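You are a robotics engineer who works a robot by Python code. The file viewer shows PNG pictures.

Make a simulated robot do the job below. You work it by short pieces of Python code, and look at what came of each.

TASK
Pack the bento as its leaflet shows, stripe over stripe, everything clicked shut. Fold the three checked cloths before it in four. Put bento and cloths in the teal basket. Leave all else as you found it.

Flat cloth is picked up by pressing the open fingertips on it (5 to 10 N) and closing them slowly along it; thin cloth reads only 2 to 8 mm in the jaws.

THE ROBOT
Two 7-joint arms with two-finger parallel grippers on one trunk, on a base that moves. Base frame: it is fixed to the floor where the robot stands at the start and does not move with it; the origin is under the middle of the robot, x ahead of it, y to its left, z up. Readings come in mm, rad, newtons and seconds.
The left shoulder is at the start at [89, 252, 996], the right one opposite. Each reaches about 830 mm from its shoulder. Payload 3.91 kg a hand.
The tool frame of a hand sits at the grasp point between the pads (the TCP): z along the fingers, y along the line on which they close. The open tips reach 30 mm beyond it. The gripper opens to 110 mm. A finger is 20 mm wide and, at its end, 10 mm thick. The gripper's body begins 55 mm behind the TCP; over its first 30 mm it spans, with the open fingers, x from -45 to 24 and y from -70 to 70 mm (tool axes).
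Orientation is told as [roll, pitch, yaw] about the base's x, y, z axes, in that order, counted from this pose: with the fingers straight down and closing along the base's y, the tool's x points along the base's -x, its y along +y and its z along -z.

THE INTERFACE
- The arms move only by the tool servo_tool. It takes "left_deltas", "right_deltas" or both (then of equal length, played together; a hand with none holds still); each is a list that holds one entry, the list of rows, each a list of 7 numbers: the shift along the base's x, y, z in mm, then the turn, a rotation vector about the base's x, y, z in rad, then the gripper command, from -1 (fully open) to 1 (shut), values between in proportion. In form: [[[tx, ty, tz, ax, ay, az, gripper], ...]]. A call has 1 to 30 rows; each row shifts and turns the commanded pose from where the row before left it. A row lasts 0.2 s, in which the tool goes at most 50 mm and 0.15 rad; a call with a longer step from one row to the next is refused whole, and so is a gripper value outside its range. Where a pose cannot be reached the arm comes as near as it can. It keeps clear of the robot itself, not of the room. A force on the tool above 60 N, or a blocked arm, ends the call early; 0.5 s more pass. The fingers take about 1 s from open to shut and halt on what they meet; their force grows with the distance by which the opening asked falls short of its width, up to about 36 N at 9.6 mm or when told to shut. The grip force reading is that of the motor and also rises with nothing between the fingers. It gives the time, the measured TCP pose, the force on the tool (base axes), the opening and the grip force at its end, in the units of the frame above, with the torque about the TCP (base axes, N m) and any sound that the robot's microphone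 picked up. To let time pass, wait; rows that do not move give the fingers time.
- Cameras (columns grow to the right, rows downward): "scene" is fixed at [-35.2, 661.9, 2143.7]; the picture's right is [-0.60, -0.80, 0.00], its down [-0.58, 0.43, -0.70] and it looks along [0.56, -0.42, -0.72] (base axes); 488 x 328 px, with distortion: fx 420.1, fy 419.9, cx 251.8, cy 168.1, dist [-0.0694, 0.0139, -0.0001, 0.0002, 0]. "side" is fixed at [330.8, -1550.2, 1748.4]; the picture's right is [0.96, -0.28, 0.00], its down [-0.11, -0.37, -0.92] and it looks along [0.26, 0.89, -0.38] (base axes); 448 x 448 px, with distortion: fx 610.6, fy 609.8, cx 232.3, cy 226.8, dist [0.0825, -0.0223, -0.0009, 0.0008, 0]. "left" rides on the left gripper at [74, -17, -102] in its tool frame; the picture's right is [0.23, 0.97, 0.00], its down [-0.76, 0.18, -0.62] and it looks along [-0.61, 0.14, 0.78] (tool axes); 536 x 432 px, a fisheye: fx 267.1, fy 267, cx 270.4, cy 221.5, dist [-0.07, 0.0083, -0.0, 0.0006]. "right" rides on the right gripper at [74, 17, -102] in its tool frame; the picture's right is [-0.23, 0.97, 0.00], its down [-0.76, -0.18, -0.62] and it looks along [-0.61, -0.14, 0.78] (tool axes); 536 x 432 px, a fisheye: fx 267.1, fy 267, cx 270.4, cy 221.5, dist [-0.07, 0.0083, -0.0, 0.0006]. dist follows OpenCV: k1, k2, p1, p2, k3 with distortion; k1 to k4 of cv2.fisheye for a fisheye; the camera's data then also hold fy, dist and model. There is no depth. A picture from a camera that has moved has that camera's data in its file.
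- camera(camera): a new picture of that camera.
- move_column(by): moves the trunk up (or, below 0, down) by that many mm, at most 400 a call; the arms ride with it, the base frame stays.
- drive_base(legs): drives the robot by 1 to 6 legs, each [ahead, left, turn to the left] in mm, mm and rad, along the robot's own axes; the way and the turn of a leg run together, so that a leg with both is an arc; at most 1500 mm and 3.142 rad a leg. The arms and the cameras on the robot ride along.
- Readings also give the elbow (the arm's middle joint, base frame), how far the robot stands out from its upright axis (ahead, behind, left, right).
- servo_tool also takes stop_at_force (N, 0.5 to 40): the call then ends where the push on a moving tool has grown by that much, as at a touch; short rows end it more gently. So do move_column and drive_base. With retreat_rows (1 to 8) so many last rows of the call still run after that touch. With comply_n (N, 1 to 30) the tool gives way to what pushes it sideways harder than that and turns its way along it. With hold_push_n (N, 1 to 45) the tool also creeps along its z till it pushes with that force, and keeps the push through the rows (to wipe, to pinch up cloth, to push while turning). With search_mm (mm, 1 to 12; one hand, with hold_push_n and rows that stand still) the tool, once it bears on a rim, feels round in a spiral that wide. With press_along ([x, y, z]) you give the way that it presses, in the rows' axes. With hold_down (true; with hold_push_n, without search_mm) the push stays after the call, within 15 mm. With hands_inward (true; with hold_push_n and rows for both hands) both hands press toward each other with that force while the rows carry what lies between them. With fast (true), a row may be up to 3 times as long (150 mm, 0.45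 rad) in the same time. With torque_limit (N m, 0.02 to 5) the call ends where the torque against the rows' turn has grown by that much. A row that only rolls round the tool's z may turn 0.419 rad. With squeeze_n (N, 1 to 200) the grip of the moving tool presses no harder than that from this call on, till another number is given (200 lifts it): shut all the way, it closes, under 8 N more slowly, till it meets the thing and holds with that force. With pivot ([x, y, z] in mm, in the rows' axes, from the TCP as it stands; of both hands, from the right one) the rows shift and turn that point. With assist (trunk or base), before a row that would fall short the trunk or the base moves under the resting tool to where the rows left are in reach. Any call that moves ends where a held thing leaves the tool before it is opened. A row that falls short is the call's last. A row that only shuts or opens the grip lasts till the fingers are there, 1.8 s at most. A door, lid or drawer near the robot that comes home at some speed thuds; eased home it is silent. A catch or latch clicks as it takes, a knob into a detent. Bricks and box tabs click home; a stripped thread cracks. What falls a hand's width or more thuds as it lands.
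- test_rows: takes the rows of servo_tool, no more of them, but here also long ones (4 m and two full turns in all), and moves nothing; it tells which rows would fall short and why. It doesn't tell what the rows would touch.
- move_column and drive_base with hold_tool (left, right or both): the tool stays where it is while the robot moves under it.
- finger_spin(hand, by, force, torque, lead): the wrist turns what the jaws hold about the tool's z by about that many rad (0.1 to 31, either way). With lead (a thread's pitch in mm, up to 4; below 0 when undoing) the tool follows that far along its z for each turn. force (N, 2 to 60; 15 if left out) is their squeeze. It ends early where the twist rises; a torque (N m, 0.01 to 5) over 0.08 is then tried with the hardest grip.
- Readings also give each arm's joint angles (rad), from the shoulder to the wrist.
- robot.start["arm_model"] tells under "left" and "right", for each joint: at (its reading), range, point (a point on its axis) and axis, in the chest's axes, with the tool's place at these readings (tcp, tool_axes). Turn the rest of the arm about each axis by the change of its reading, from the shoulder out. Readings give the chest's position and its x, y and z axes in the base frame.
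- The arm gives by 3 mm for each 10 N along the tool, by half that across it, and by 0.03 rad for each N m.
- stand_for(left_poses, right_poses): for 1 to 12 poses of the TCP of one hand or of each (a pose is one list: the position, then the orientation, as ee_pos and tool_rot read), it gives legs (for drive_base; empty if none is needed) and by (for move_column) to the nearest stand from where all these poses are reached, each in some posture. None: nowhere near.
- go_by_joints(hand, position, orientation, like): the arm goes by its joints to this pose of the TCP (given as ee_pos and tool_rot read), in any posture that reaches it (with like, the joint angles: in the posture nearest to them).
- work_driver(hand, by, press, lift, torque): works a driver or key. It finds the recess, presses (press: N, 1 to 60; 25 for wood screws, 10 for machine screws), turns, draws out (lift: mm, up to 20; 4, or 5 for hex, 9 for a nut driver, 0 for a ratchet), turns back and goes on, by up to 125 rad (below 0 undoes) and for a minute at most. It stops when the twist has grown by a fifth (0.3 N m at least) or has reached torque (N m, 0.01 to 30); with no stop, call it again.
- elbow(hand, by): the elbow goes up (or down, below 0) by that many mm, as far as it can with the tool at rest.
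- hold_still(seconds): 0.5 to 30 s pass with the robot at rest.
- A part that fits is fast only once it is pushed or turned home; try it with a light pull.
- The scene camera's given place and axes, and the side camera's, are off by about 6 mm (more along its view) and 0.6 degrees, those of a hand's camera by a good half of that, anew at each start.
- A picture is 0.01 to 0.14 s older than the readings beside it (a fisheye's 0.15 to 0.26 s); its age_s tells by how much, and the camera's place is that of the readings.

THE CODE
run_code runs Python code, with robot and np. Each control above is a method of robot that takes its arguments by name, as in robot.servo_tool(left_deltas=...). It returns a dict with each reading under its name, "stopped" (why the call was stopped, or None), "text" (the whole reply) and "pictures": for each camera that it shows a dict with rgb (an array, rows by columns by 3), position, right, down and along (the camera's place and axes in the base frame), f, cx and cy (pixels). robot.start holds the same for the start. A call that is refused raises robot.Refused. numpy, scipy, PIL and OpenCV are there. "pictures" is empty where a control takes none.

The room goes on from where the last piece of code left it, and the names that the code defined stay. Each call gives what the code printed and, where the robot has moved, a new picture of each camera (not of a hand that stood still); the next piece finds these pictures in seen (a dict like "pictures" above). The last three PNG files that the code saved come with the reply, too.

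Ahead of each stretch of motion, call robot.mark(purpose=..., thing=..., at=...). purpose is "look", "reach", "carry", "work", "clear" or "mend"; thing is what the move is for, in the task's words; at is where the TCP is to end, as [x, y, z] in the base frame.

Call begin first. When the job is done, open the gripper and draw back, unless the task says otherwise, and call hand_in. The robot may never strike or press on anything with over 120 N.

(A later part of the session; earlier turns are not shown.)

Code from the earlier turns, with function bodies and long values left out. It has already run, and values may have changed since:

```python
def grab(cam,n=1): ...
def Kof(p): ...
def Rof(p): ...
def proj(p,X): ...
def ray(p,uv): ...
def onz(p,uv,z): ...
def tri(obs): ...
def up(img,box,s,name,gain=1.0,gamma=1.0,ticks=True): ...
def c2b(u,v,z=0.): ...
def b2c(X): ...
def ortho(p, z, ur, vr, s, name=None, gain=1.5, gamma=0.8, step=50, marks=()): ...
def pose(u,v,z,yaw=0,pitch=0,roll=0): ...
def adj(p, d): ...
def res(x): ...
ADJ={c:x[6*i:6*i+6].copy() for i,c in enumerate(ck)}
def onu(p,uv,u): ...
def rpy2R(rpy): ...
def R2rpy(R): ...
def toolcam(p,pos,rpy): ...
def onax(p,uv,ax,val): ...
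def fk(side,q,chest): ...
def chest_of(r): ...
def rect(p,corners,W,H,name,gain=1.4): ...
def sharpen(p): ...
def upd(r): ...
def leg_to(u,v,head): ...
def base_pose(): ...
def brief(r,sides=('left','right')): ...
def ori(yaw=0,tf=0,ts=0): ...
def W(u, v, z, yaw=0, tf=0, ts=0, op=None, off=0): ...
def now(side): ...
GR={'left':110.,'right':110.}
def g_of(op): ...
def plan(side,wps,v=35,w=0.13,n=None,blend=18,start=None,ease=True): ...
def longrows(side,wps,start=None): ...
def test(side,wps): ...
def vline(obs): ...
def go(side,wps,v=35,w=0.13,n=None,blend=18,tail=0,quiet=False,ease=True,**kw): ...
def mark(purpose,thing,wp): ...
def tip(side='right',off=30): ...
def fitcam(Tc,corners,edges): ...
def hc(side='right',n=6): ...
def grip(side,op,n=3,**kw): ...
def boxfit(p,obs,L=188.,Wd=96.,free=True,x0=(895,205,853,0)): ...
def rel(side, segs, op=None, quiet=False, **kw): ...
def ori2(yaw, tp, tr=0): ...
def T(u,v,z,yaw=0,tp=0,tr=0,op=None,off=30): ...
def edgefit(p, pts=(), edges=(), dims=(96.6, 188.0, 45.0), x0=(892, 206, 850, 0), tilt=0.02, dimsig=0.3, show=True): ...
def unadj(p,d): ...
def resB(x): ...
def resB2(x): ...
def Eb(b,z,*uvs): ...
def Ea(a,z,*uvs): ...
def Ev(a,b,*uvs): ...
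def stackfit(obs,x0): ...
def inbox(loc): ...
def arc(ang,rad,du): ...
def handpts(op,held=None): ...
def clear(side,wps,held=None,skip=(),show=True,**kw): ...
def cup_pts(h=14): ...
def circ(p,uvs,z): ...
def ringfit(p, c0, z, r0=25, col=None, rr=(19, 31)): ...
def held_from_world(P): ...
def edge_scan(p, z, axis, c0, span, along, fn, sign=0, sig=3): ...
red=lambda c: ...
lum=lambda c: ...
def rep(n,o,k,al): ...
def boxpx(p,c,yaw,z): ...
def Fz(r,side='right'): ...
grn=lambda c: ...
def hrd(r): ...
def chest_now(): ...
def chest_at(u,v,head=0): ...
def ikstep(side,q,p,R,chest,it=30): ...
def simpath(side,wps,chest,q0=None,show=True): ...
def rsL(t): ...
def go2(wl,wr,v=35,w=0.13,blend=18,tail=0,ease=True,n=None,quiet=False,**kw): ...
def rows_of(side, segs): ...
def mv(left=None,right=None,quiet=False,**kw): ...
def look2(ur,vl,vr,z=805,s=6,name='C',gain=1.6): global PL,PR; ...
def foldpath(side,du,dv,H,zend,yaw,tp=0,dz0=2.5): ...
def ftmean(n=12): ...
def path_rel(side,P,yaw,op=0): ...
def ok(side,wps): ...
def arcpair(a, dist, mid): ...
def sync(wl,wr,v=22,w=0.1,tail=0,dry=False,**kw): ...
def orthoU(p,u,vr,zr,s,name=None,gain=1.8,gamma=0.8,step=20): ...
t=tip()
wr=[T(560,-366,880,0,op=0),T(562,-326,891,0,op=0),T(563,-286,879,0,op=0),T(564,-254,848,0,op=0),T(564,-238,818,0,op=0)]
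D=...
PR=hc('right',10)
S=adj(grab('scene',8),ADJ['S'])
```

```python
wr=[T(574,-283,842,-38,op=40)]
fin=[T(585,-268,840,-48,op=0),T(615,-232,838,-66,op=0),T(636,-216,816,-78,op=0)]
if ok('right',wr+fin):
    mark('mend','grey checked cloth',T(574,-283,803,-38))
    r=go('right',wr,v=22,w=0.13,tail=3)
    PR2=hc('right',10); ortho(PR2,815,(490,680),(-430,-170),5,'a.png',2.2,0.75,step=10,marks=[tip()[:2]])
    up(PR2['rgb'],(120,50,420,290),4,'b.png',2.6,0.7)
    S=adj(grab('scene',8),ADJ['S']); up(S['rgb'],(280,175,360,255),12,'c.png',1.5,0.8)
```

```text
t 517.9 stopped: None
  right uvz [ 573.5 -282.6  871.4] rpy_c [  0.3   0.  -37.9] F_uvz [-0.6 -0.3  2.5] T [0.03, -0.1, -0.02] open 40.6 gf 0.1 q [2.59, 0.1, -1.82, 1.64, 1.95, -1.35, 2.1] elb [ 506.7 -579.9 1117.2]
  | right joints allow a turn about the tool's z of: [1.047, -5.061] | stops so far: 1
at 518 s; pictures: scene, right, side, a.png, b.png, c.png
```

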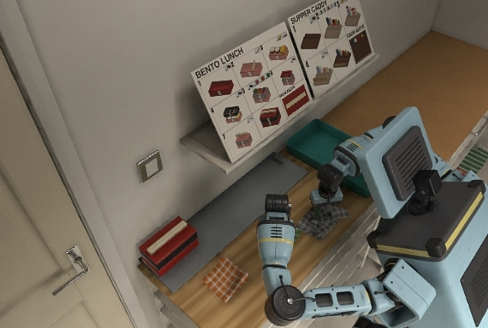

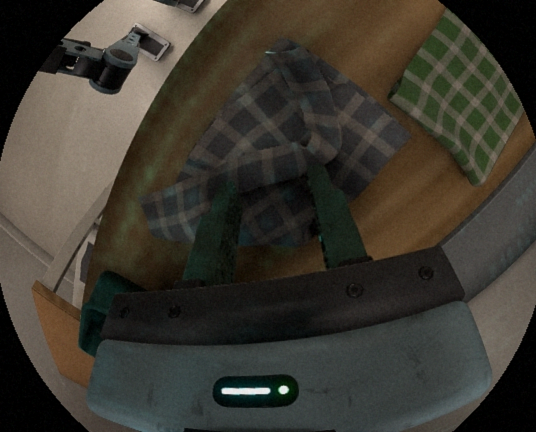

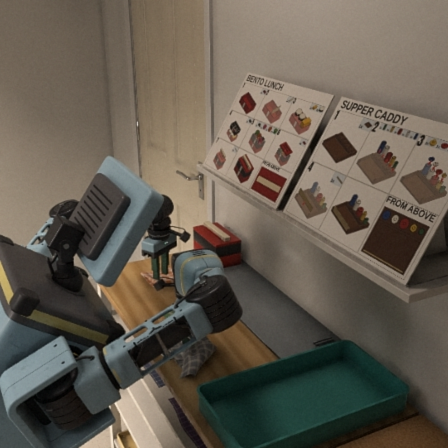

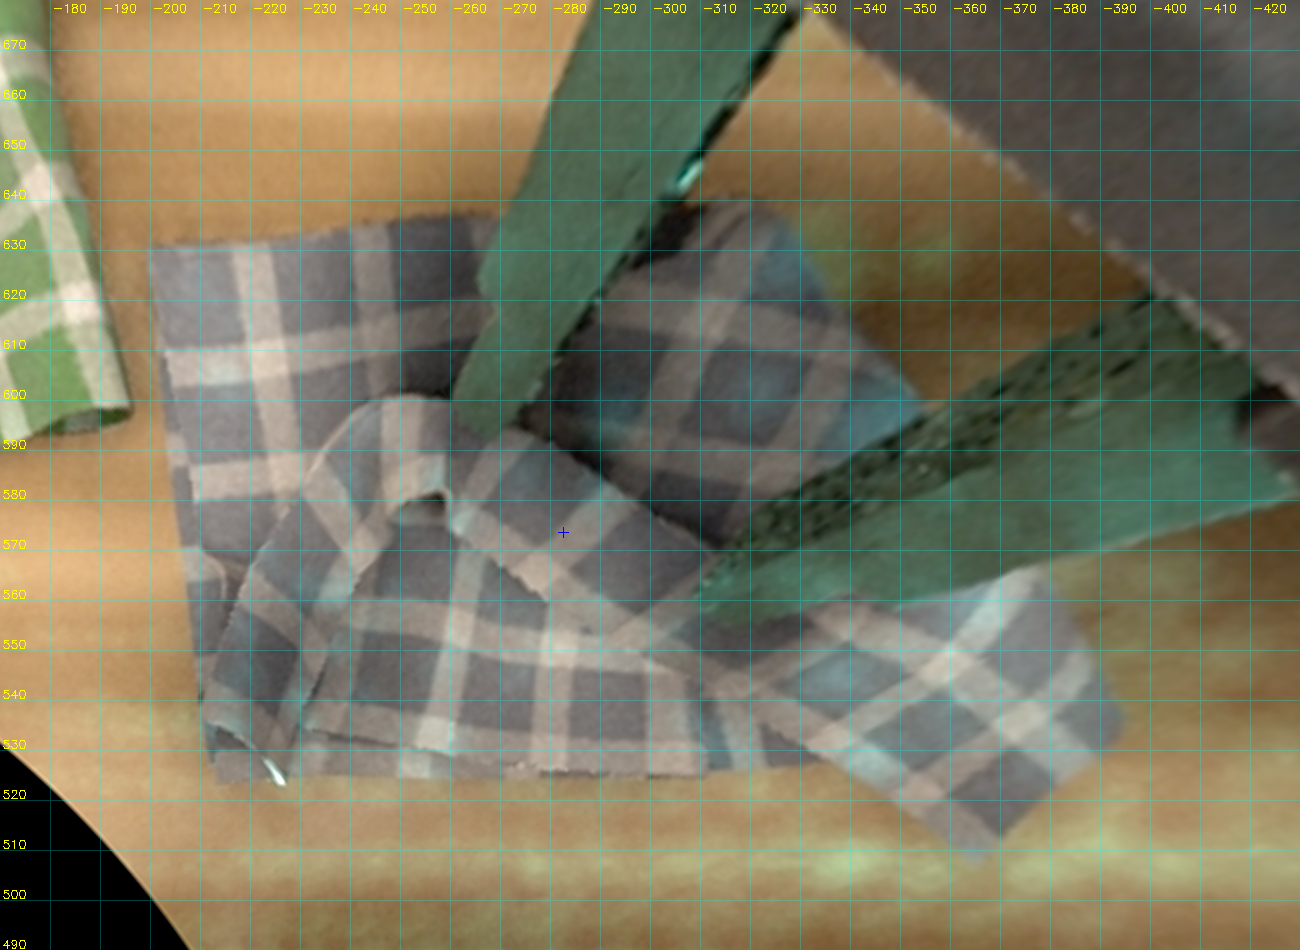

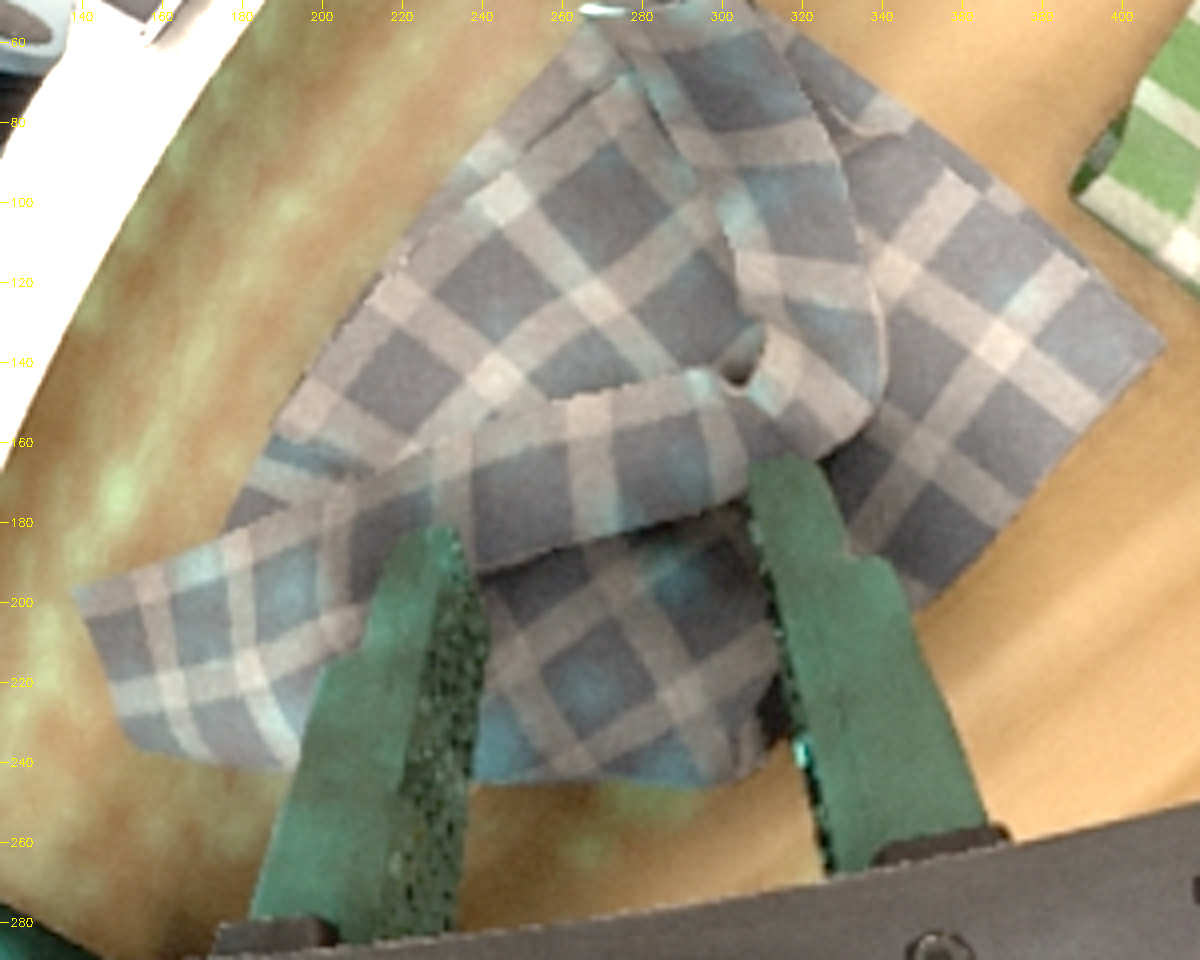

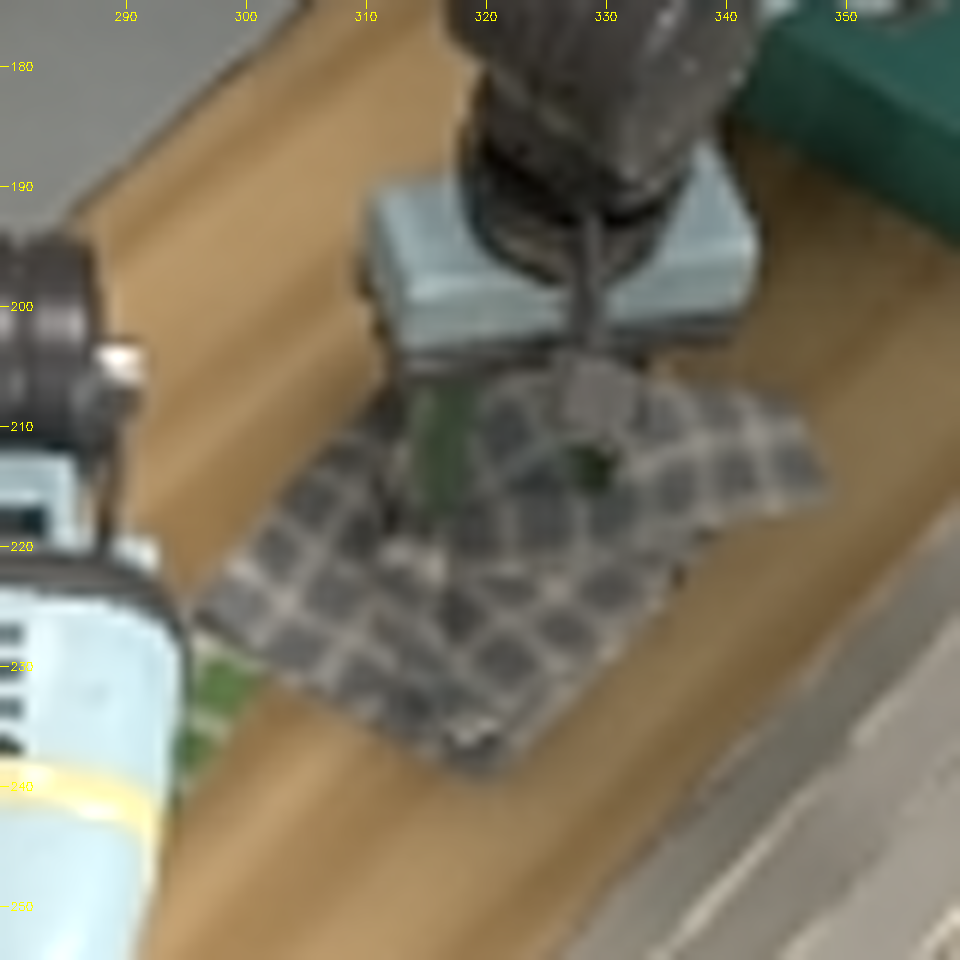

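```python
r=mv(right=[(-1,1,-28,3,None),(0,0,-14,6,None)],stop_at_force=3)
if r['stopped'] and tip()[2]<812:
    r=mv(right=[(0,0,0,2,None),(0,0,0,9,0),(0,0,0,2,0)],hold_push_n=5.5)
    mark('mend','grey checked cloth',fin[-1])
    t=tip()
    r=go('right',[T(t[0],t[1],t[2]+15,-38,op=0),T(582,-272,840,-46,op=0)],v=15,blend=8,tail=3)
    PR2=hc('right',10); up(PR2['rgb'],(120,50,420,290),4,'b.png',2.6,0.7)
    S=adj(grab('scene',8),ADJ['S']); up(S['rgb'],(280,175,360,255),12,'c.png',1.5,0.8)
```

```text
t 520.9 stopped in row 9 (right hand): the force on the tool changed by as much as was asked; the commanded pose now lies on the row's line, as far along as the tool got []
   right tip [ 573.2 -281.5  803.1] F [ 0.1 -0.6  1.4] T [0.08, -0.05, 0.0] open 39.5 gf 0.2
t 524.9 None []
   right tip [ 573.1 -281.2  802.1] F [-0.1 -0.8  4.6] T [0.02, -0.02, -0.01] open 2.3 gf 35.6
t 526.6 stopped: None
  right uvz [ 581.9 -272.1  868.1] rpy_c [  0.1   0.4 -46.1] F_uvz [-0.5 -0.2  0.4] T [0.03, -0.08, 0.04] open 2.3 gf 36.4 q [2.57, 0.06, -1.81, 1.57, 1.95, -1.36, 2.23] elb [ 510.2 -568.4 1109.1]
  | right joints allow a turn about the tool's z of: [1.047, -5.236] | stops so far: 1
at 527 s; pictures: scene, right, side, b.png, c.png
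```

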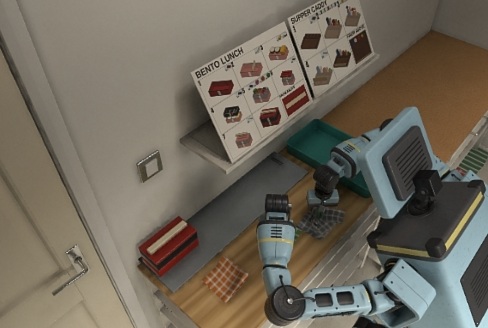

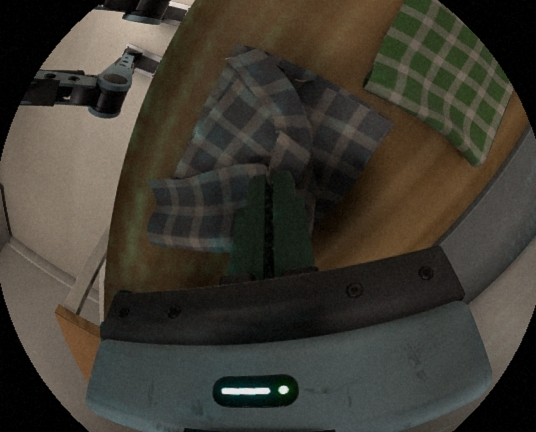

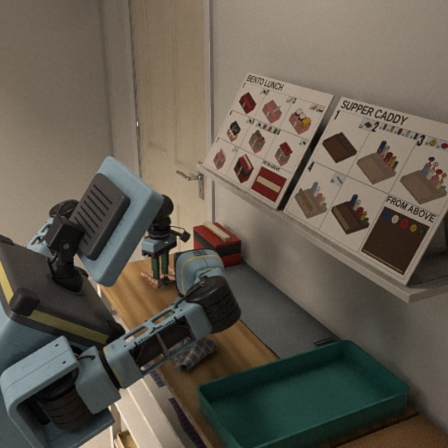

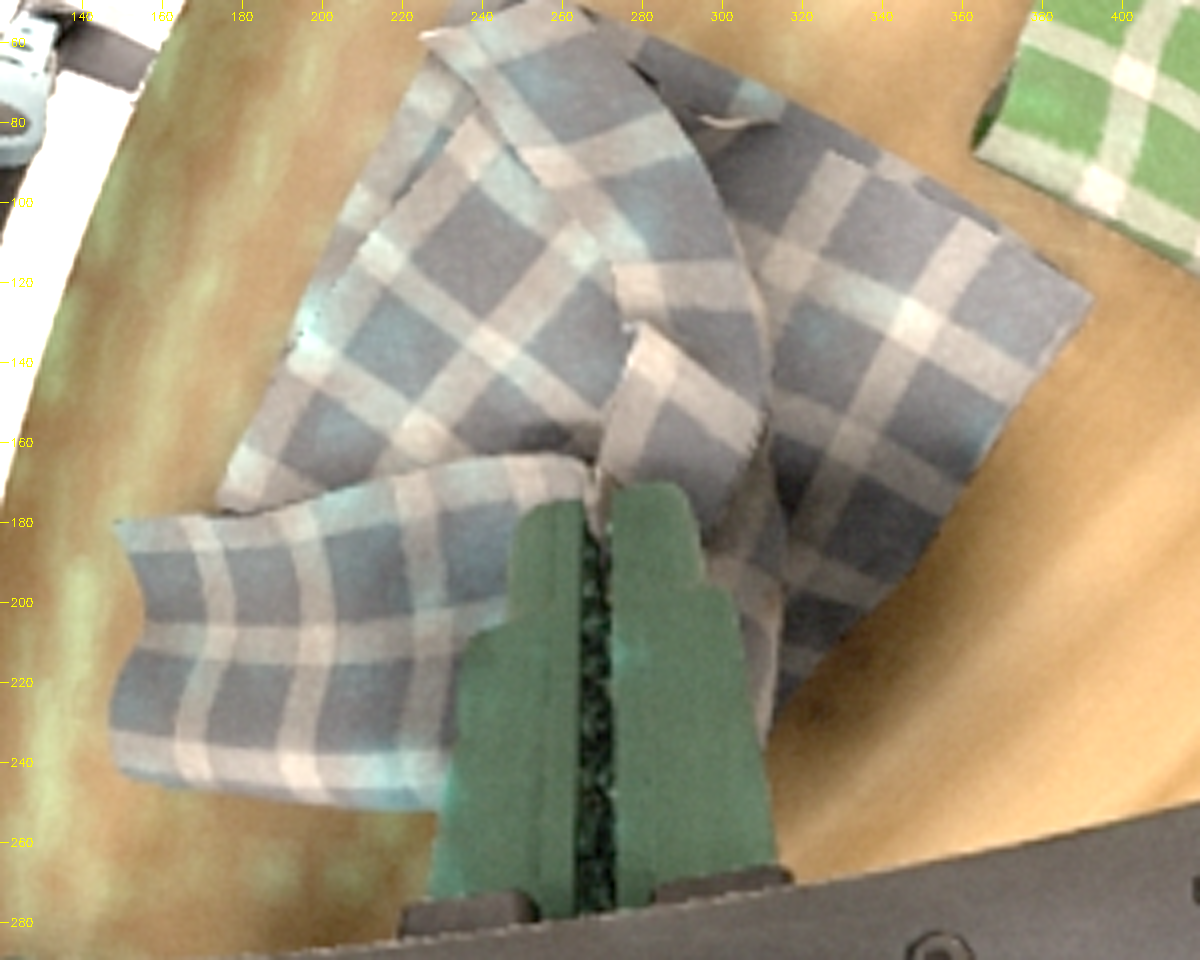

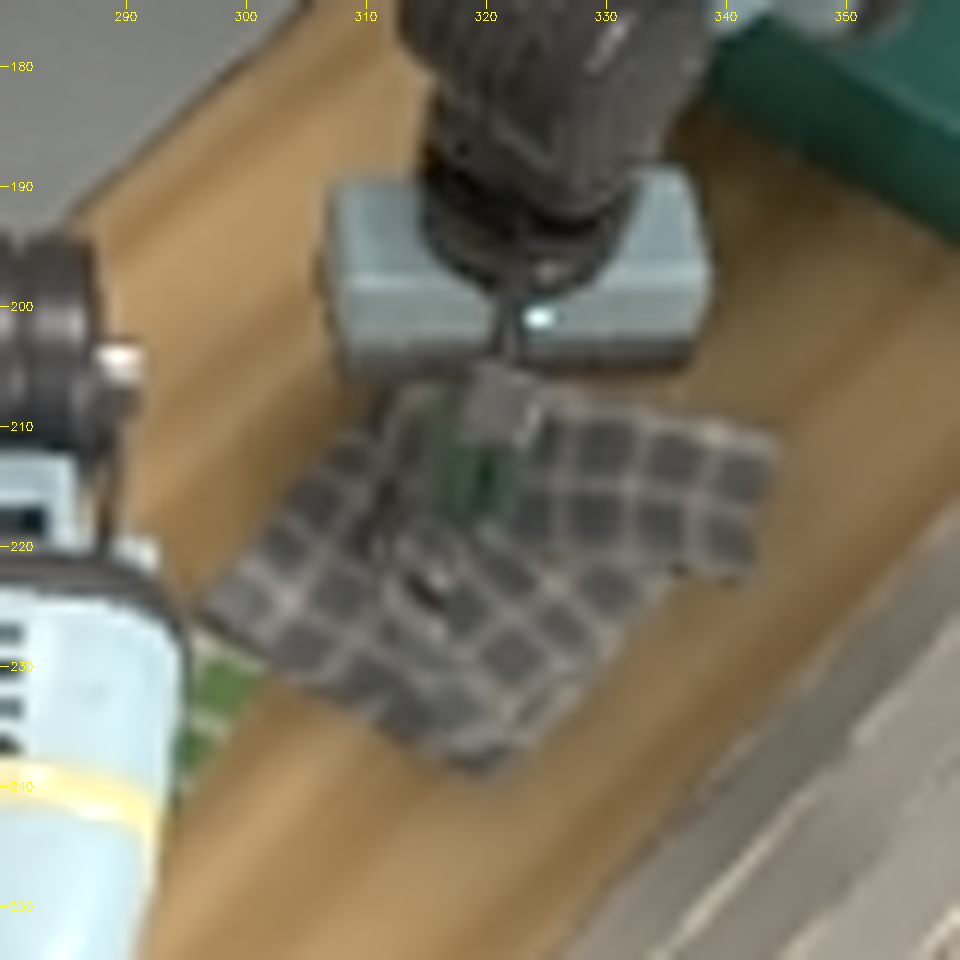

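```python
fin=[T(594,-238,842,-58,op=0),T(615,-215,832,-70,op=0),T(633,-212,817,-78,op=0)]
if ok('right',fin):
    r=go('right',fin,v=15,w=0.1,blend=12,tail=3)
    PR2=hc('right',10); ortho(PR2,810,(490,680),(-430,-170),5,'a.png',2.2,0.75,step=10,marks=[tip()[:2]])
    up(PR2['rgb'],(60,50,380,290),3.8,'b.png',2.6,0.7)
    S=adj(grab('scene',8),ADJ['S']); up(S['rgb'],(280,175,360,255),12,'c.png',1.5,0.8)
```

```text
t 529.3 stopped: None
  right uvz [ 632.5 -211.9  846. ] rpy_c [ -0.1  -0.2 -77.9] F_uvz [-1.  -0.6  2. ] T [0.07, -0.16, 0.04] open 2.3 gf 35.8 q [2.43, -0.16, -1.78, 1.15, 1.88, -1.45, 2.62] elb [ 511.9 -493.3 1064.9]
  | right joints allow a turn about the tool's z of: [0.349, -5.585] | stops so far: 1
at 529 s; pictures: scene, right, side, a.png, b.png, c.png
```

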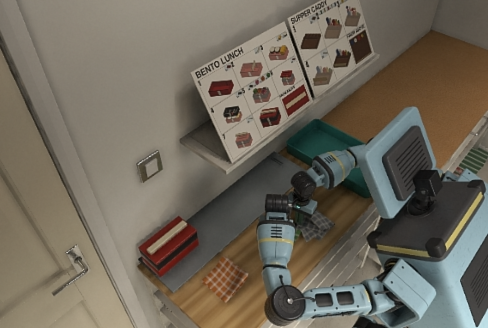

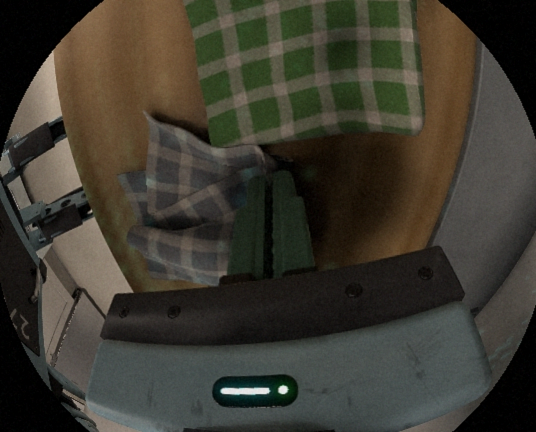

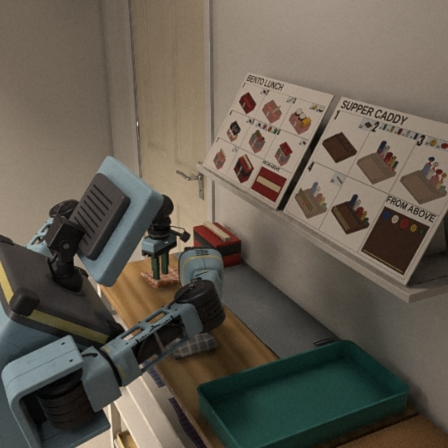

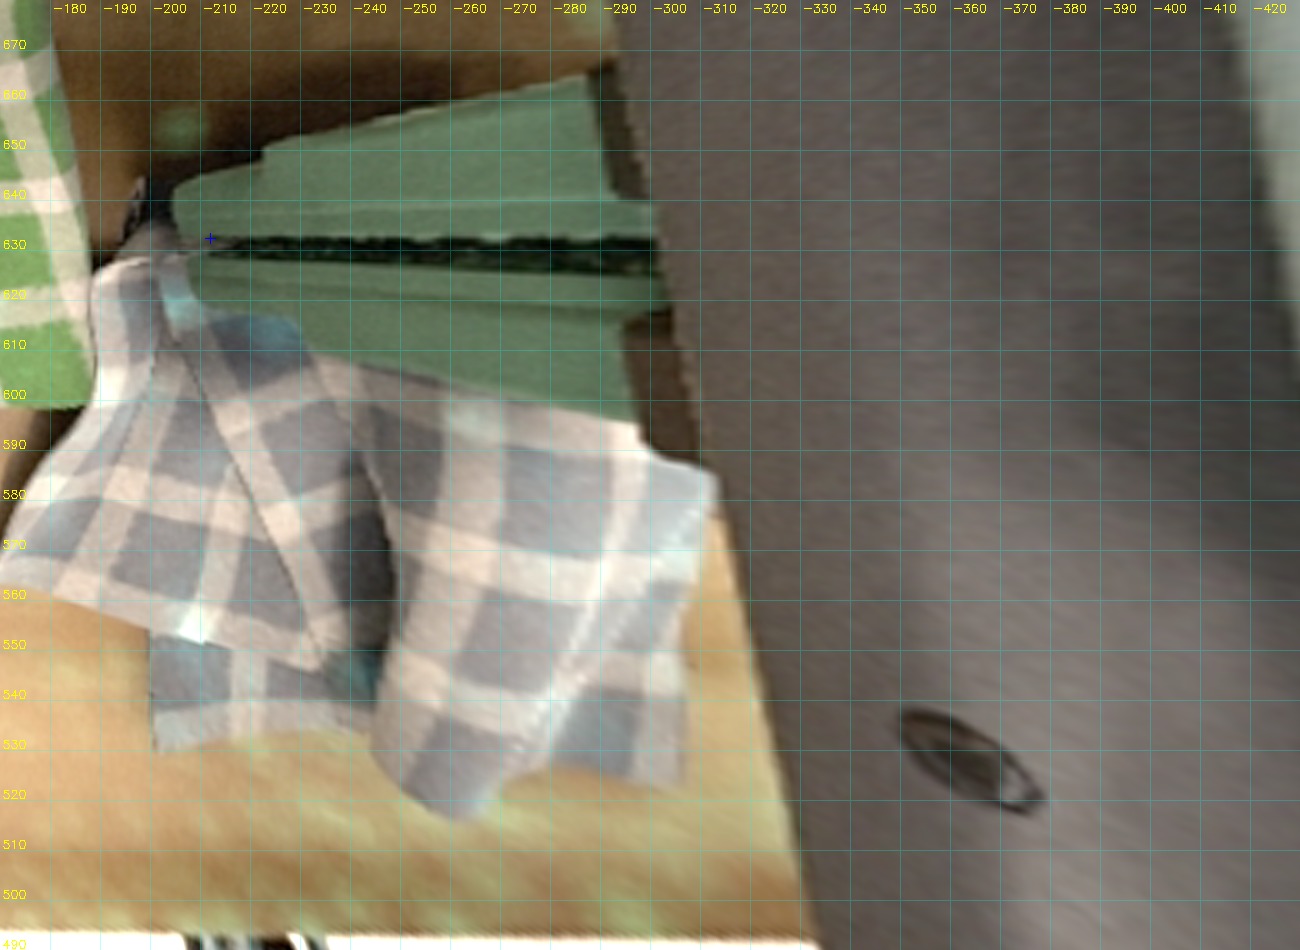

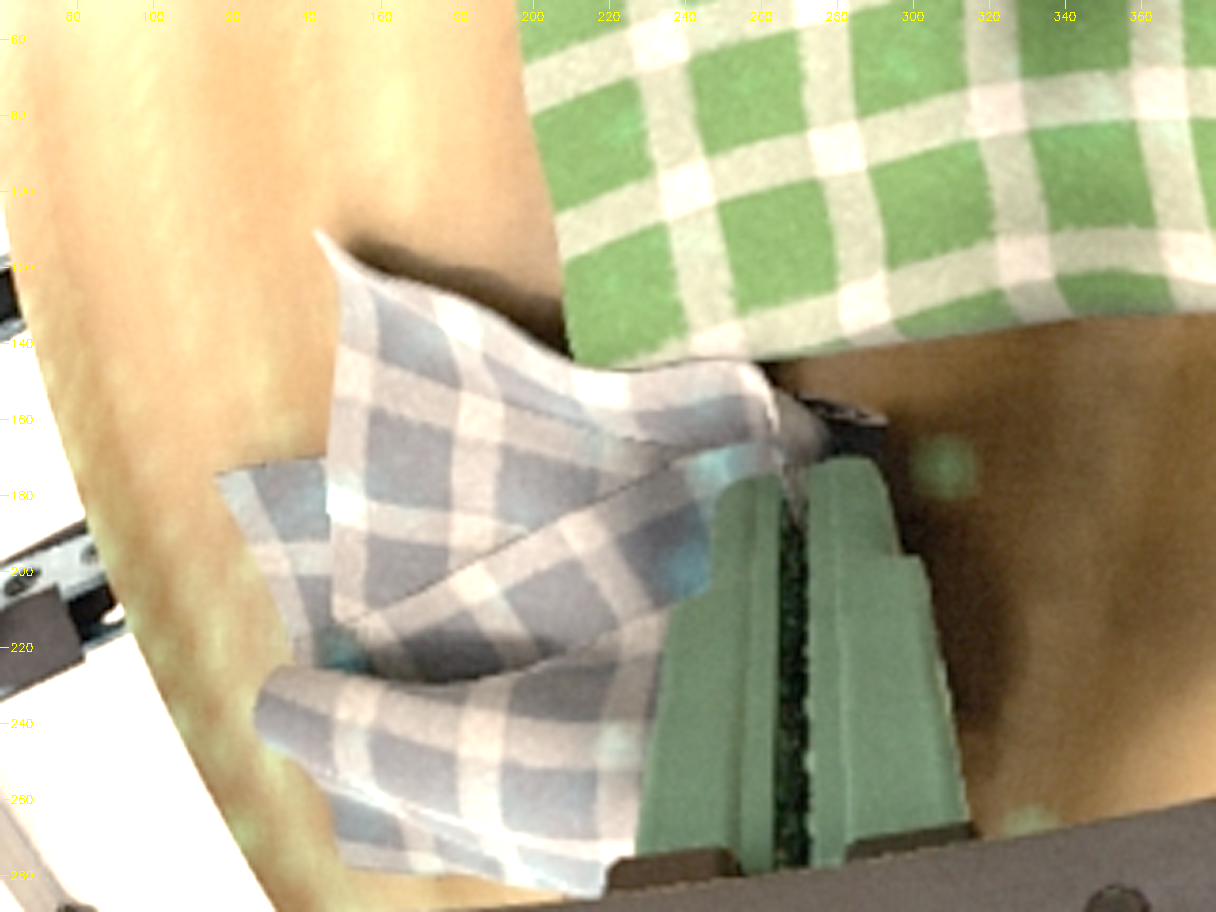

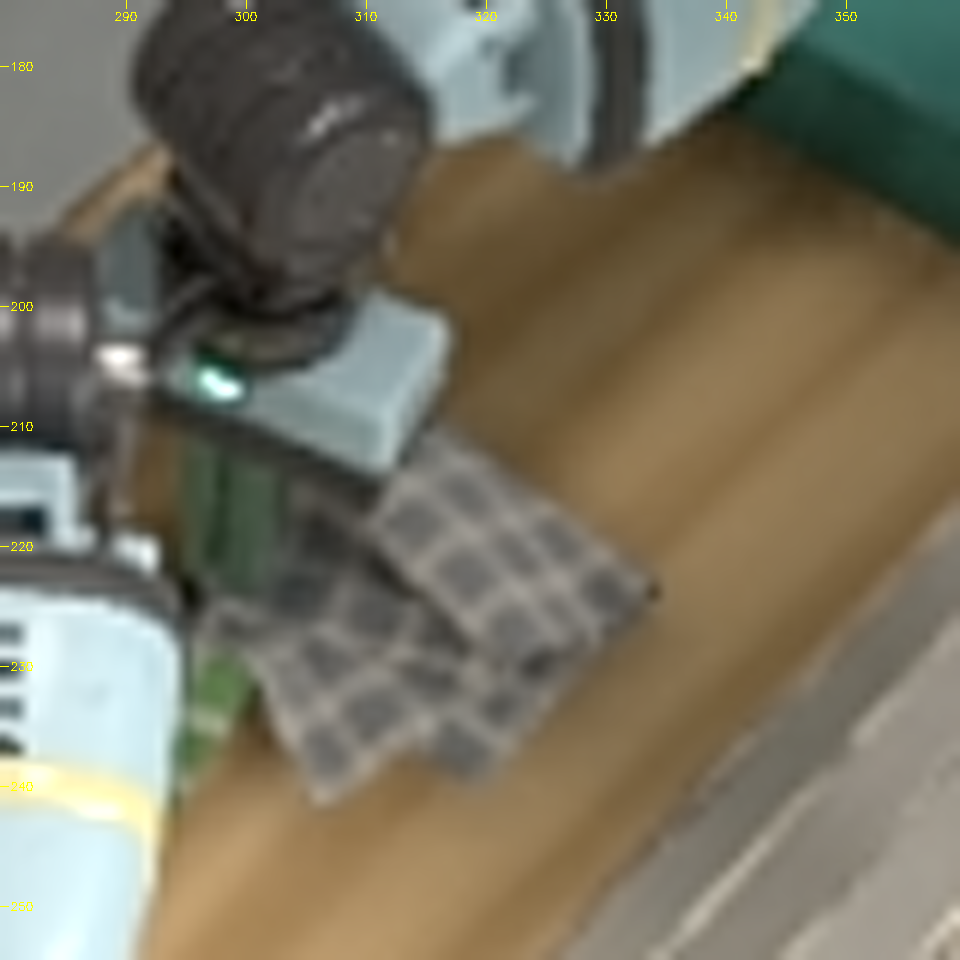

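```python
mark('mend','grey checked cloth',T(572,-180,805,-30))
GR['right']=3
r=mv(right=[(1,0,-2,1,8),(8,-1,0,3,26),(2,0,14,1,26),(0,0,14,1,24)],quiet=True)
wr=[T(620,-205,856,-50,op=14),T(580,-190,850,-20,op=0)]
if ok('right',wr):
    r=go('right',wr,v=22,w=0.13,blend=12,tail=3)
    PR2=hc('right',10); ortho(PR2,808,(490,680),(-390,-130),5,'a.png',2.2,0.75,step=10,marks=[tip()[:2]])
    up(PR2['rgb'],(60,50,380,290),3.8,'b.png',2.6,0.7)
    S=adj(grab('scene',8),ADJ['S']); up(S['rgb'],(280,175,360,255),12,'c.png',1.5,0.8)
```

```text
t 533.6 stopped: None
  right uvz [ 580.1 -189.6  879.7] rpy_c [  0.    0.  -20.1] F_uvz [ 0.5 -0.1 -1.1] T [0.03, 0.08, 0.01] open 0.0 gf 28.0 q [2.46, -0.18, -1.66, 1.28, 1.85, -1.52, 1.78] elb [ 508.5 -489.7 1076. ]
  | right joints allow a turn about the tool's z of: [0.175, -4.712] | stops so far: 1
at 534 s; pictures: scene, right, side, a.png, b.png, c.png
```

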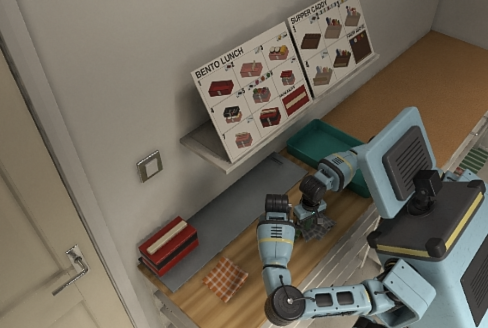

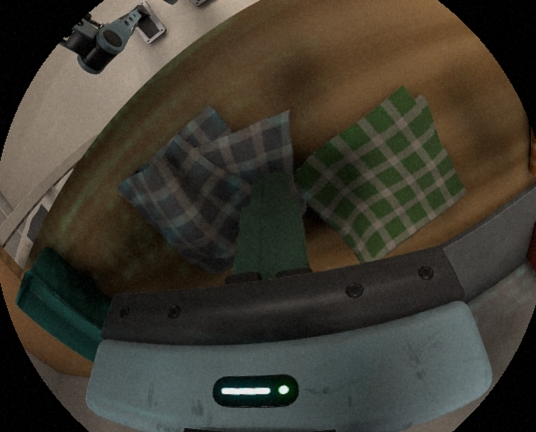

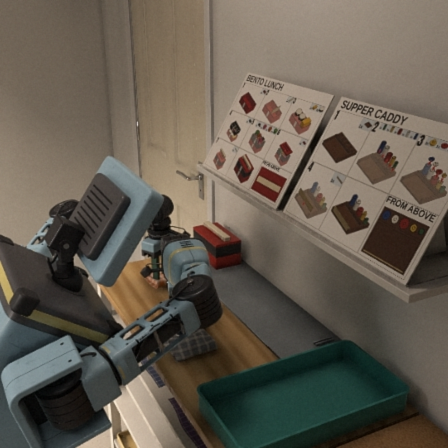

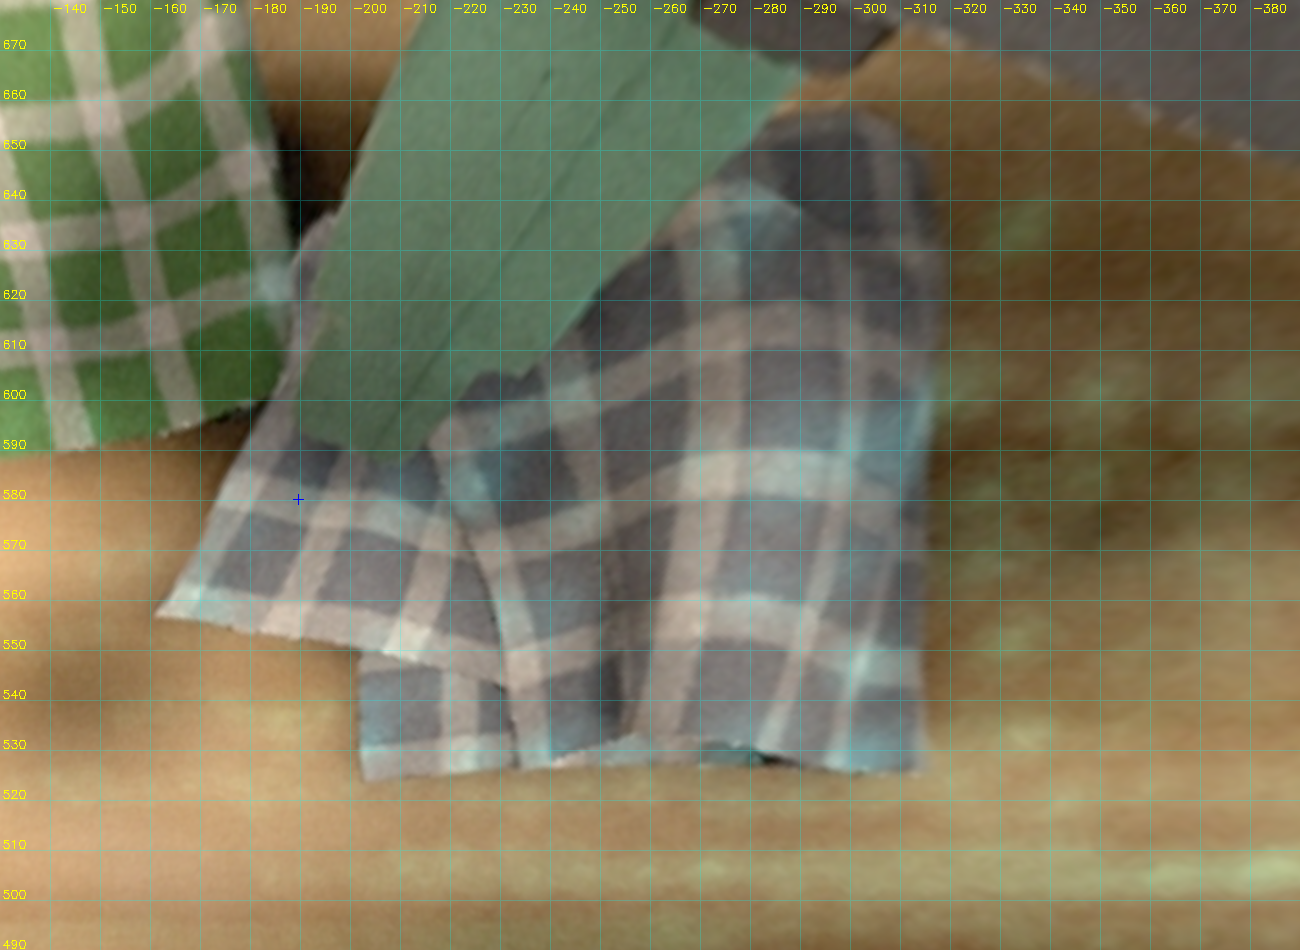

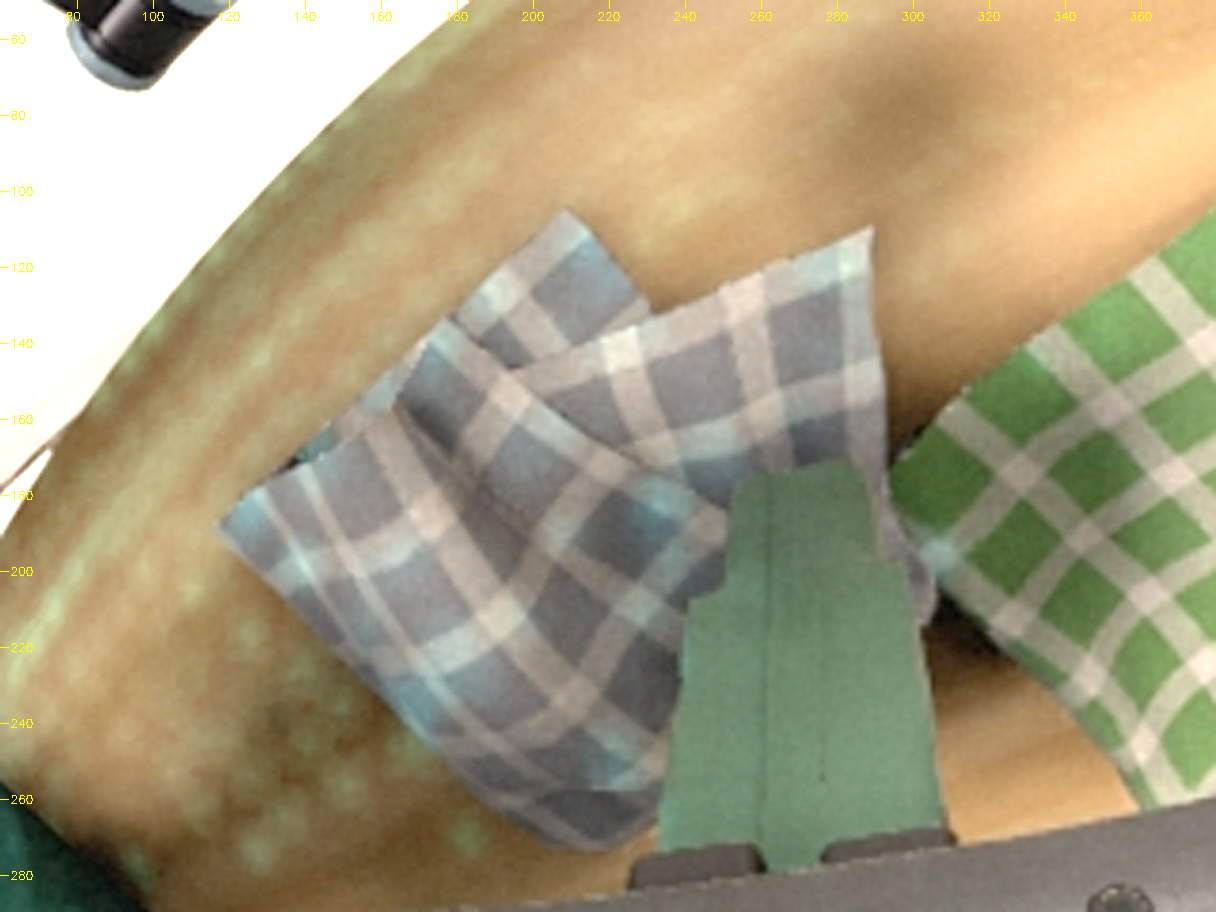

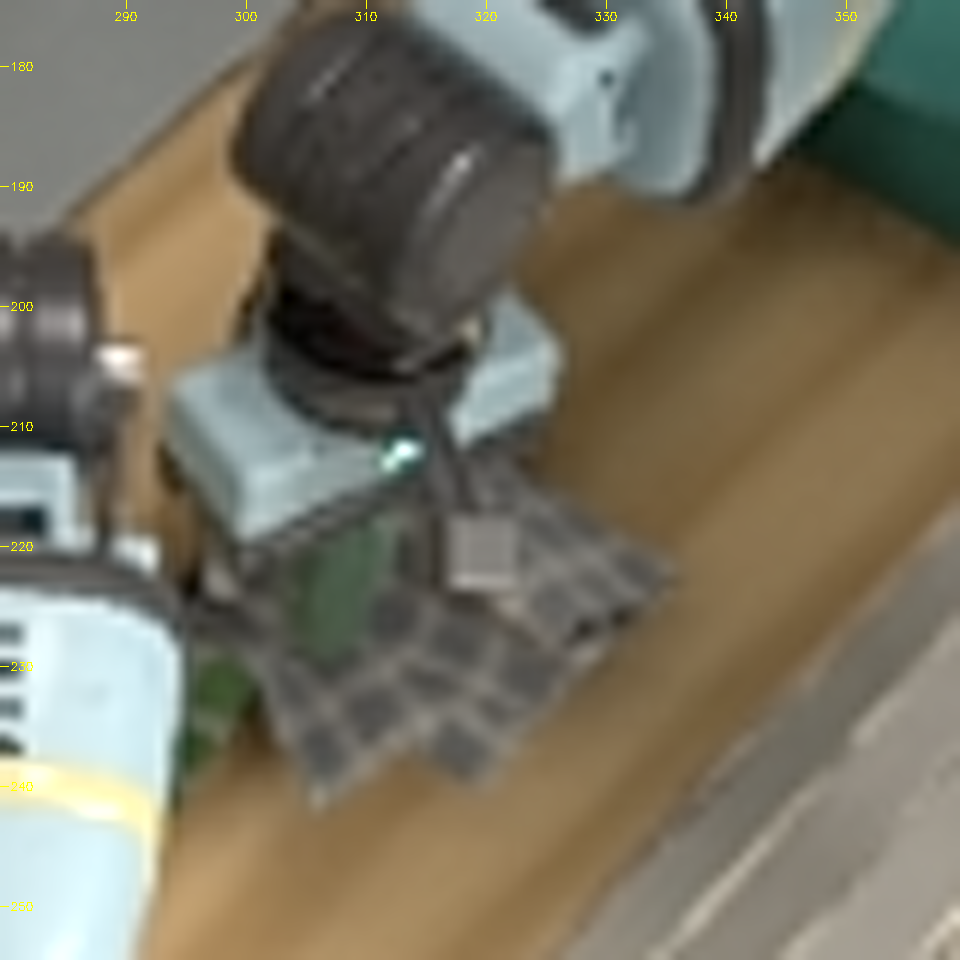

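```python
def two(F1,F2,z,flip=0):
    F1=np.array(F1,float);F2=np.array(F2,float); d=F2-F1; c=(F1+F2)/2
    return T(c[0],c[1],z,np.degrees(np.arctan2(-d[0],d[1]))+flip,op=float(np.linalg.norm(d)-10))
w=[two((528,-235),(564,-172),826),two((528,-235),(564,-172),802),two((528,-197),(557,-172),802)]
print([a[2] for a in w]); print(test('right',w))
```

```text
[62.56031973468694, 62.56031973468694, 28.288379438153292]
every row is in reach
at 534 s; pictures: scene, side
```

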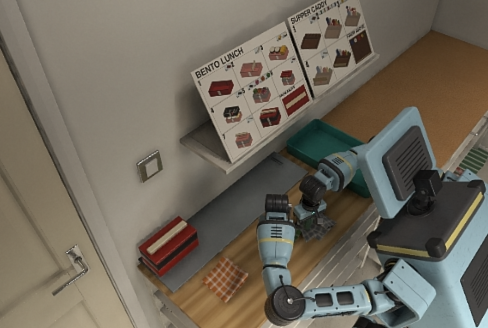

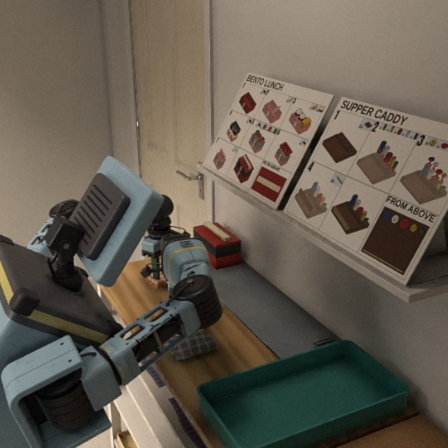

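```python
w0=two((529,-235),(564,-172),826)
mark('mend','grey checked cloth',two((523,-197),(557,-172),802))
r=go('right',[w0],v=18,w=0.1,tail=2)
PR2=hc('right',8); ortho(PR2,804,(490,640),(-330,-130),6,'a.png',2.2,0.75,step=10,marks=[(529,-235),(564,-172)]);
```

```text
t 534.9 stopped: None
  right uvz [ 547.  -203.5  855.7] rpy_c [ -0.1   0.2 -28.8] F_uvz [ 0.1 -0.  -0.5] T [0.01, 0.02, 0.01] open 62.1 gf 0.1 q [2.46, -0.12, -1.7, 1.47, 1.85, -1.44, 2.05] elb [ 512.9 -508.8 1077.1]
  | right joints allow a turn about the tool's z of: [1.047, -5.061] | stops so far: 1
at 535 s; pictures: scene, right, side, a.png
```

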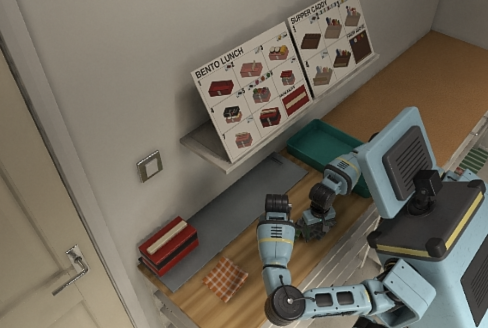

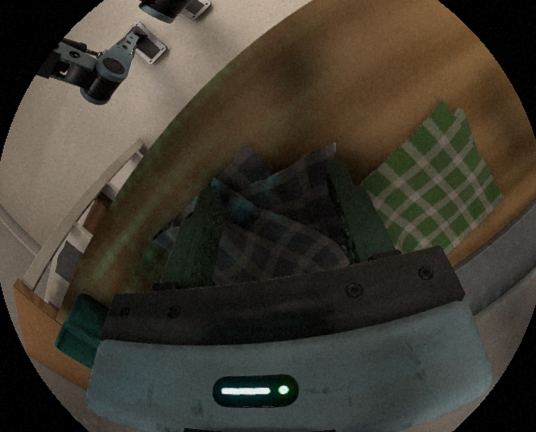

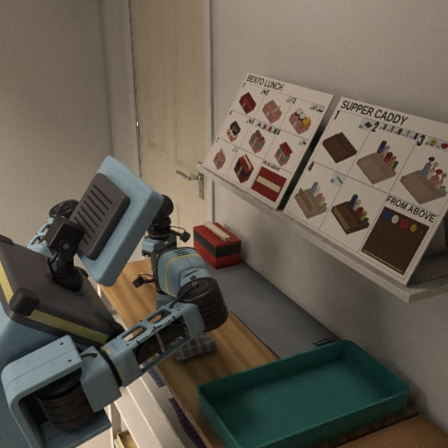

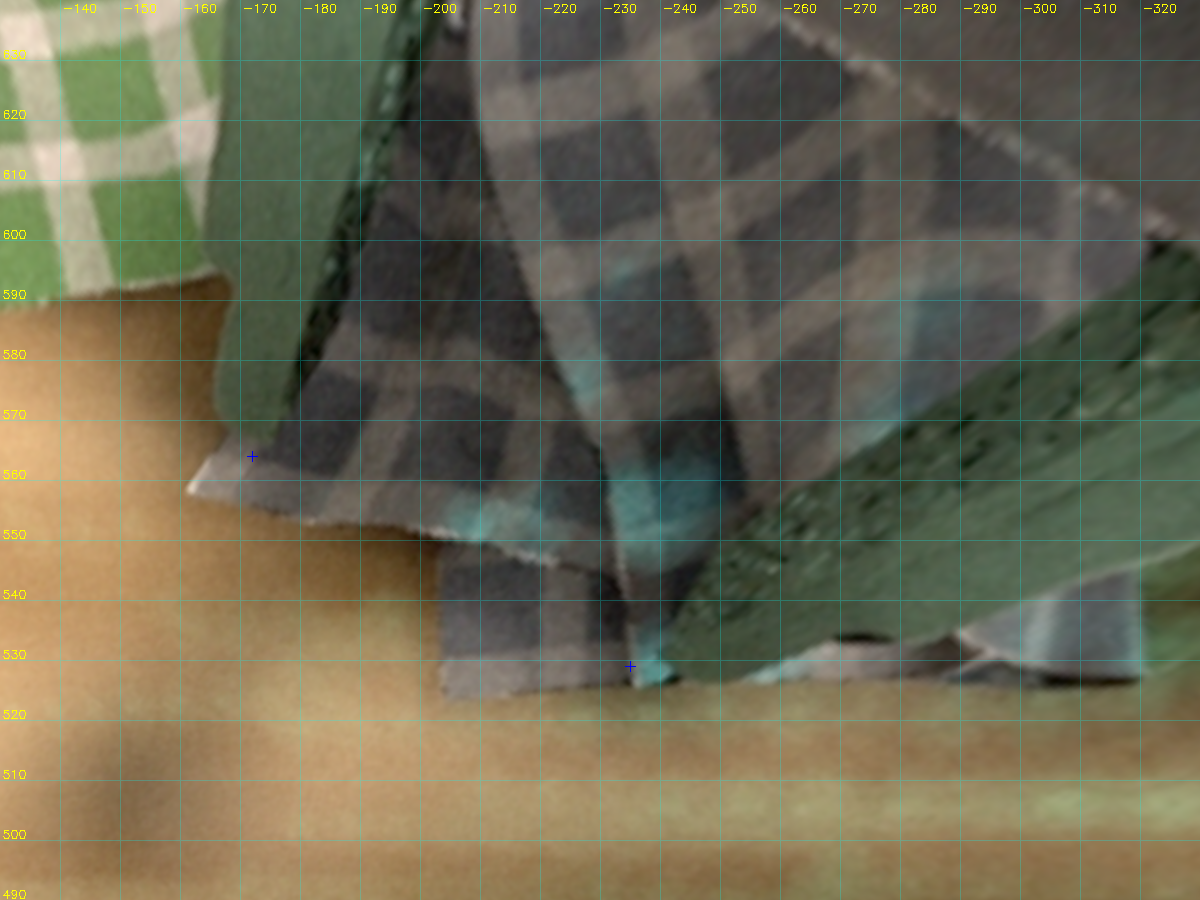

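```python
GR['right']=62
r=mv(right=[(0,-3.5,-16,2,65.5),(0,0,-12,5,None)],stop_at_force=3)
if r['stopped'] and tip()[2]<808:
    r=mv(right=[(0,0,0,2,None),(-3,9.5,0,4,49,(0,0,-9)),(-3.5,9.5,0,4,35,(0,0,-13.5)),(0,0,0,1,None)],hold_push_n=5)
    r=mv(right=[(0,0,12,2,38),(0,0,14,1,38)],quiet=True)
    r=go('right',[T(552,-215,850,-25,op=38),T(570,-285,852,-10,op=38)],v=22,w=0.13,blend=12,tail=3)
    PR2=hc('right',10); ortho(PR2,808,(480,680),(-380,-130),5,'a.png',2.2,0.75,step=10,marks=[tip()[:2]])
    up(PR2['rgb'],(170,50,450,290),4.2,'b.png',2.6,0.7)
    S=adj(grab('scene',8),ADJ['S']); up(S['rgb'],(280,175,360,255),12,'c.png',1.5,0.8)
```

```text
t 537.1 stopped in row 7 (right hand): the force on the tool changed by as much as was asked; the commanded pose now lies on the row's line, as far along as the tool got []
   right tip [ 546.8 -207.2  803.1] F [0.4 0.2 1.4] T [-0.07, 0.05, -0.01] open 65.3 gf 0.1
t 539.5 None []
   right tip [ 540.4 -188.4  801.9] F [ 0.2 -2.2  6.4] T [-0.08, -0.09, 0.02] open 34.8 gf 0.6
t 543.2 stopped: None
  right uvz [ 569.5 -285.4  881.5] rpy_c [ 0.1 -0.2 -9.8] F_uvz [ 0.4  0.4 -1.1] T [-0.05, 0.05, 0.0] open 38.0 gf 0.1 q [2.45, 0.13, -1.63, 1.65, 1.82, -1.52, 1.68] elb [ 519.  -589.8 1079. ]
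  | right joints allow a turn about the tool's z of: [1.396, -4.712] | stops so far: 1
at 543 s; pictures: scene, right, side, a.png, b.png, c.png
```

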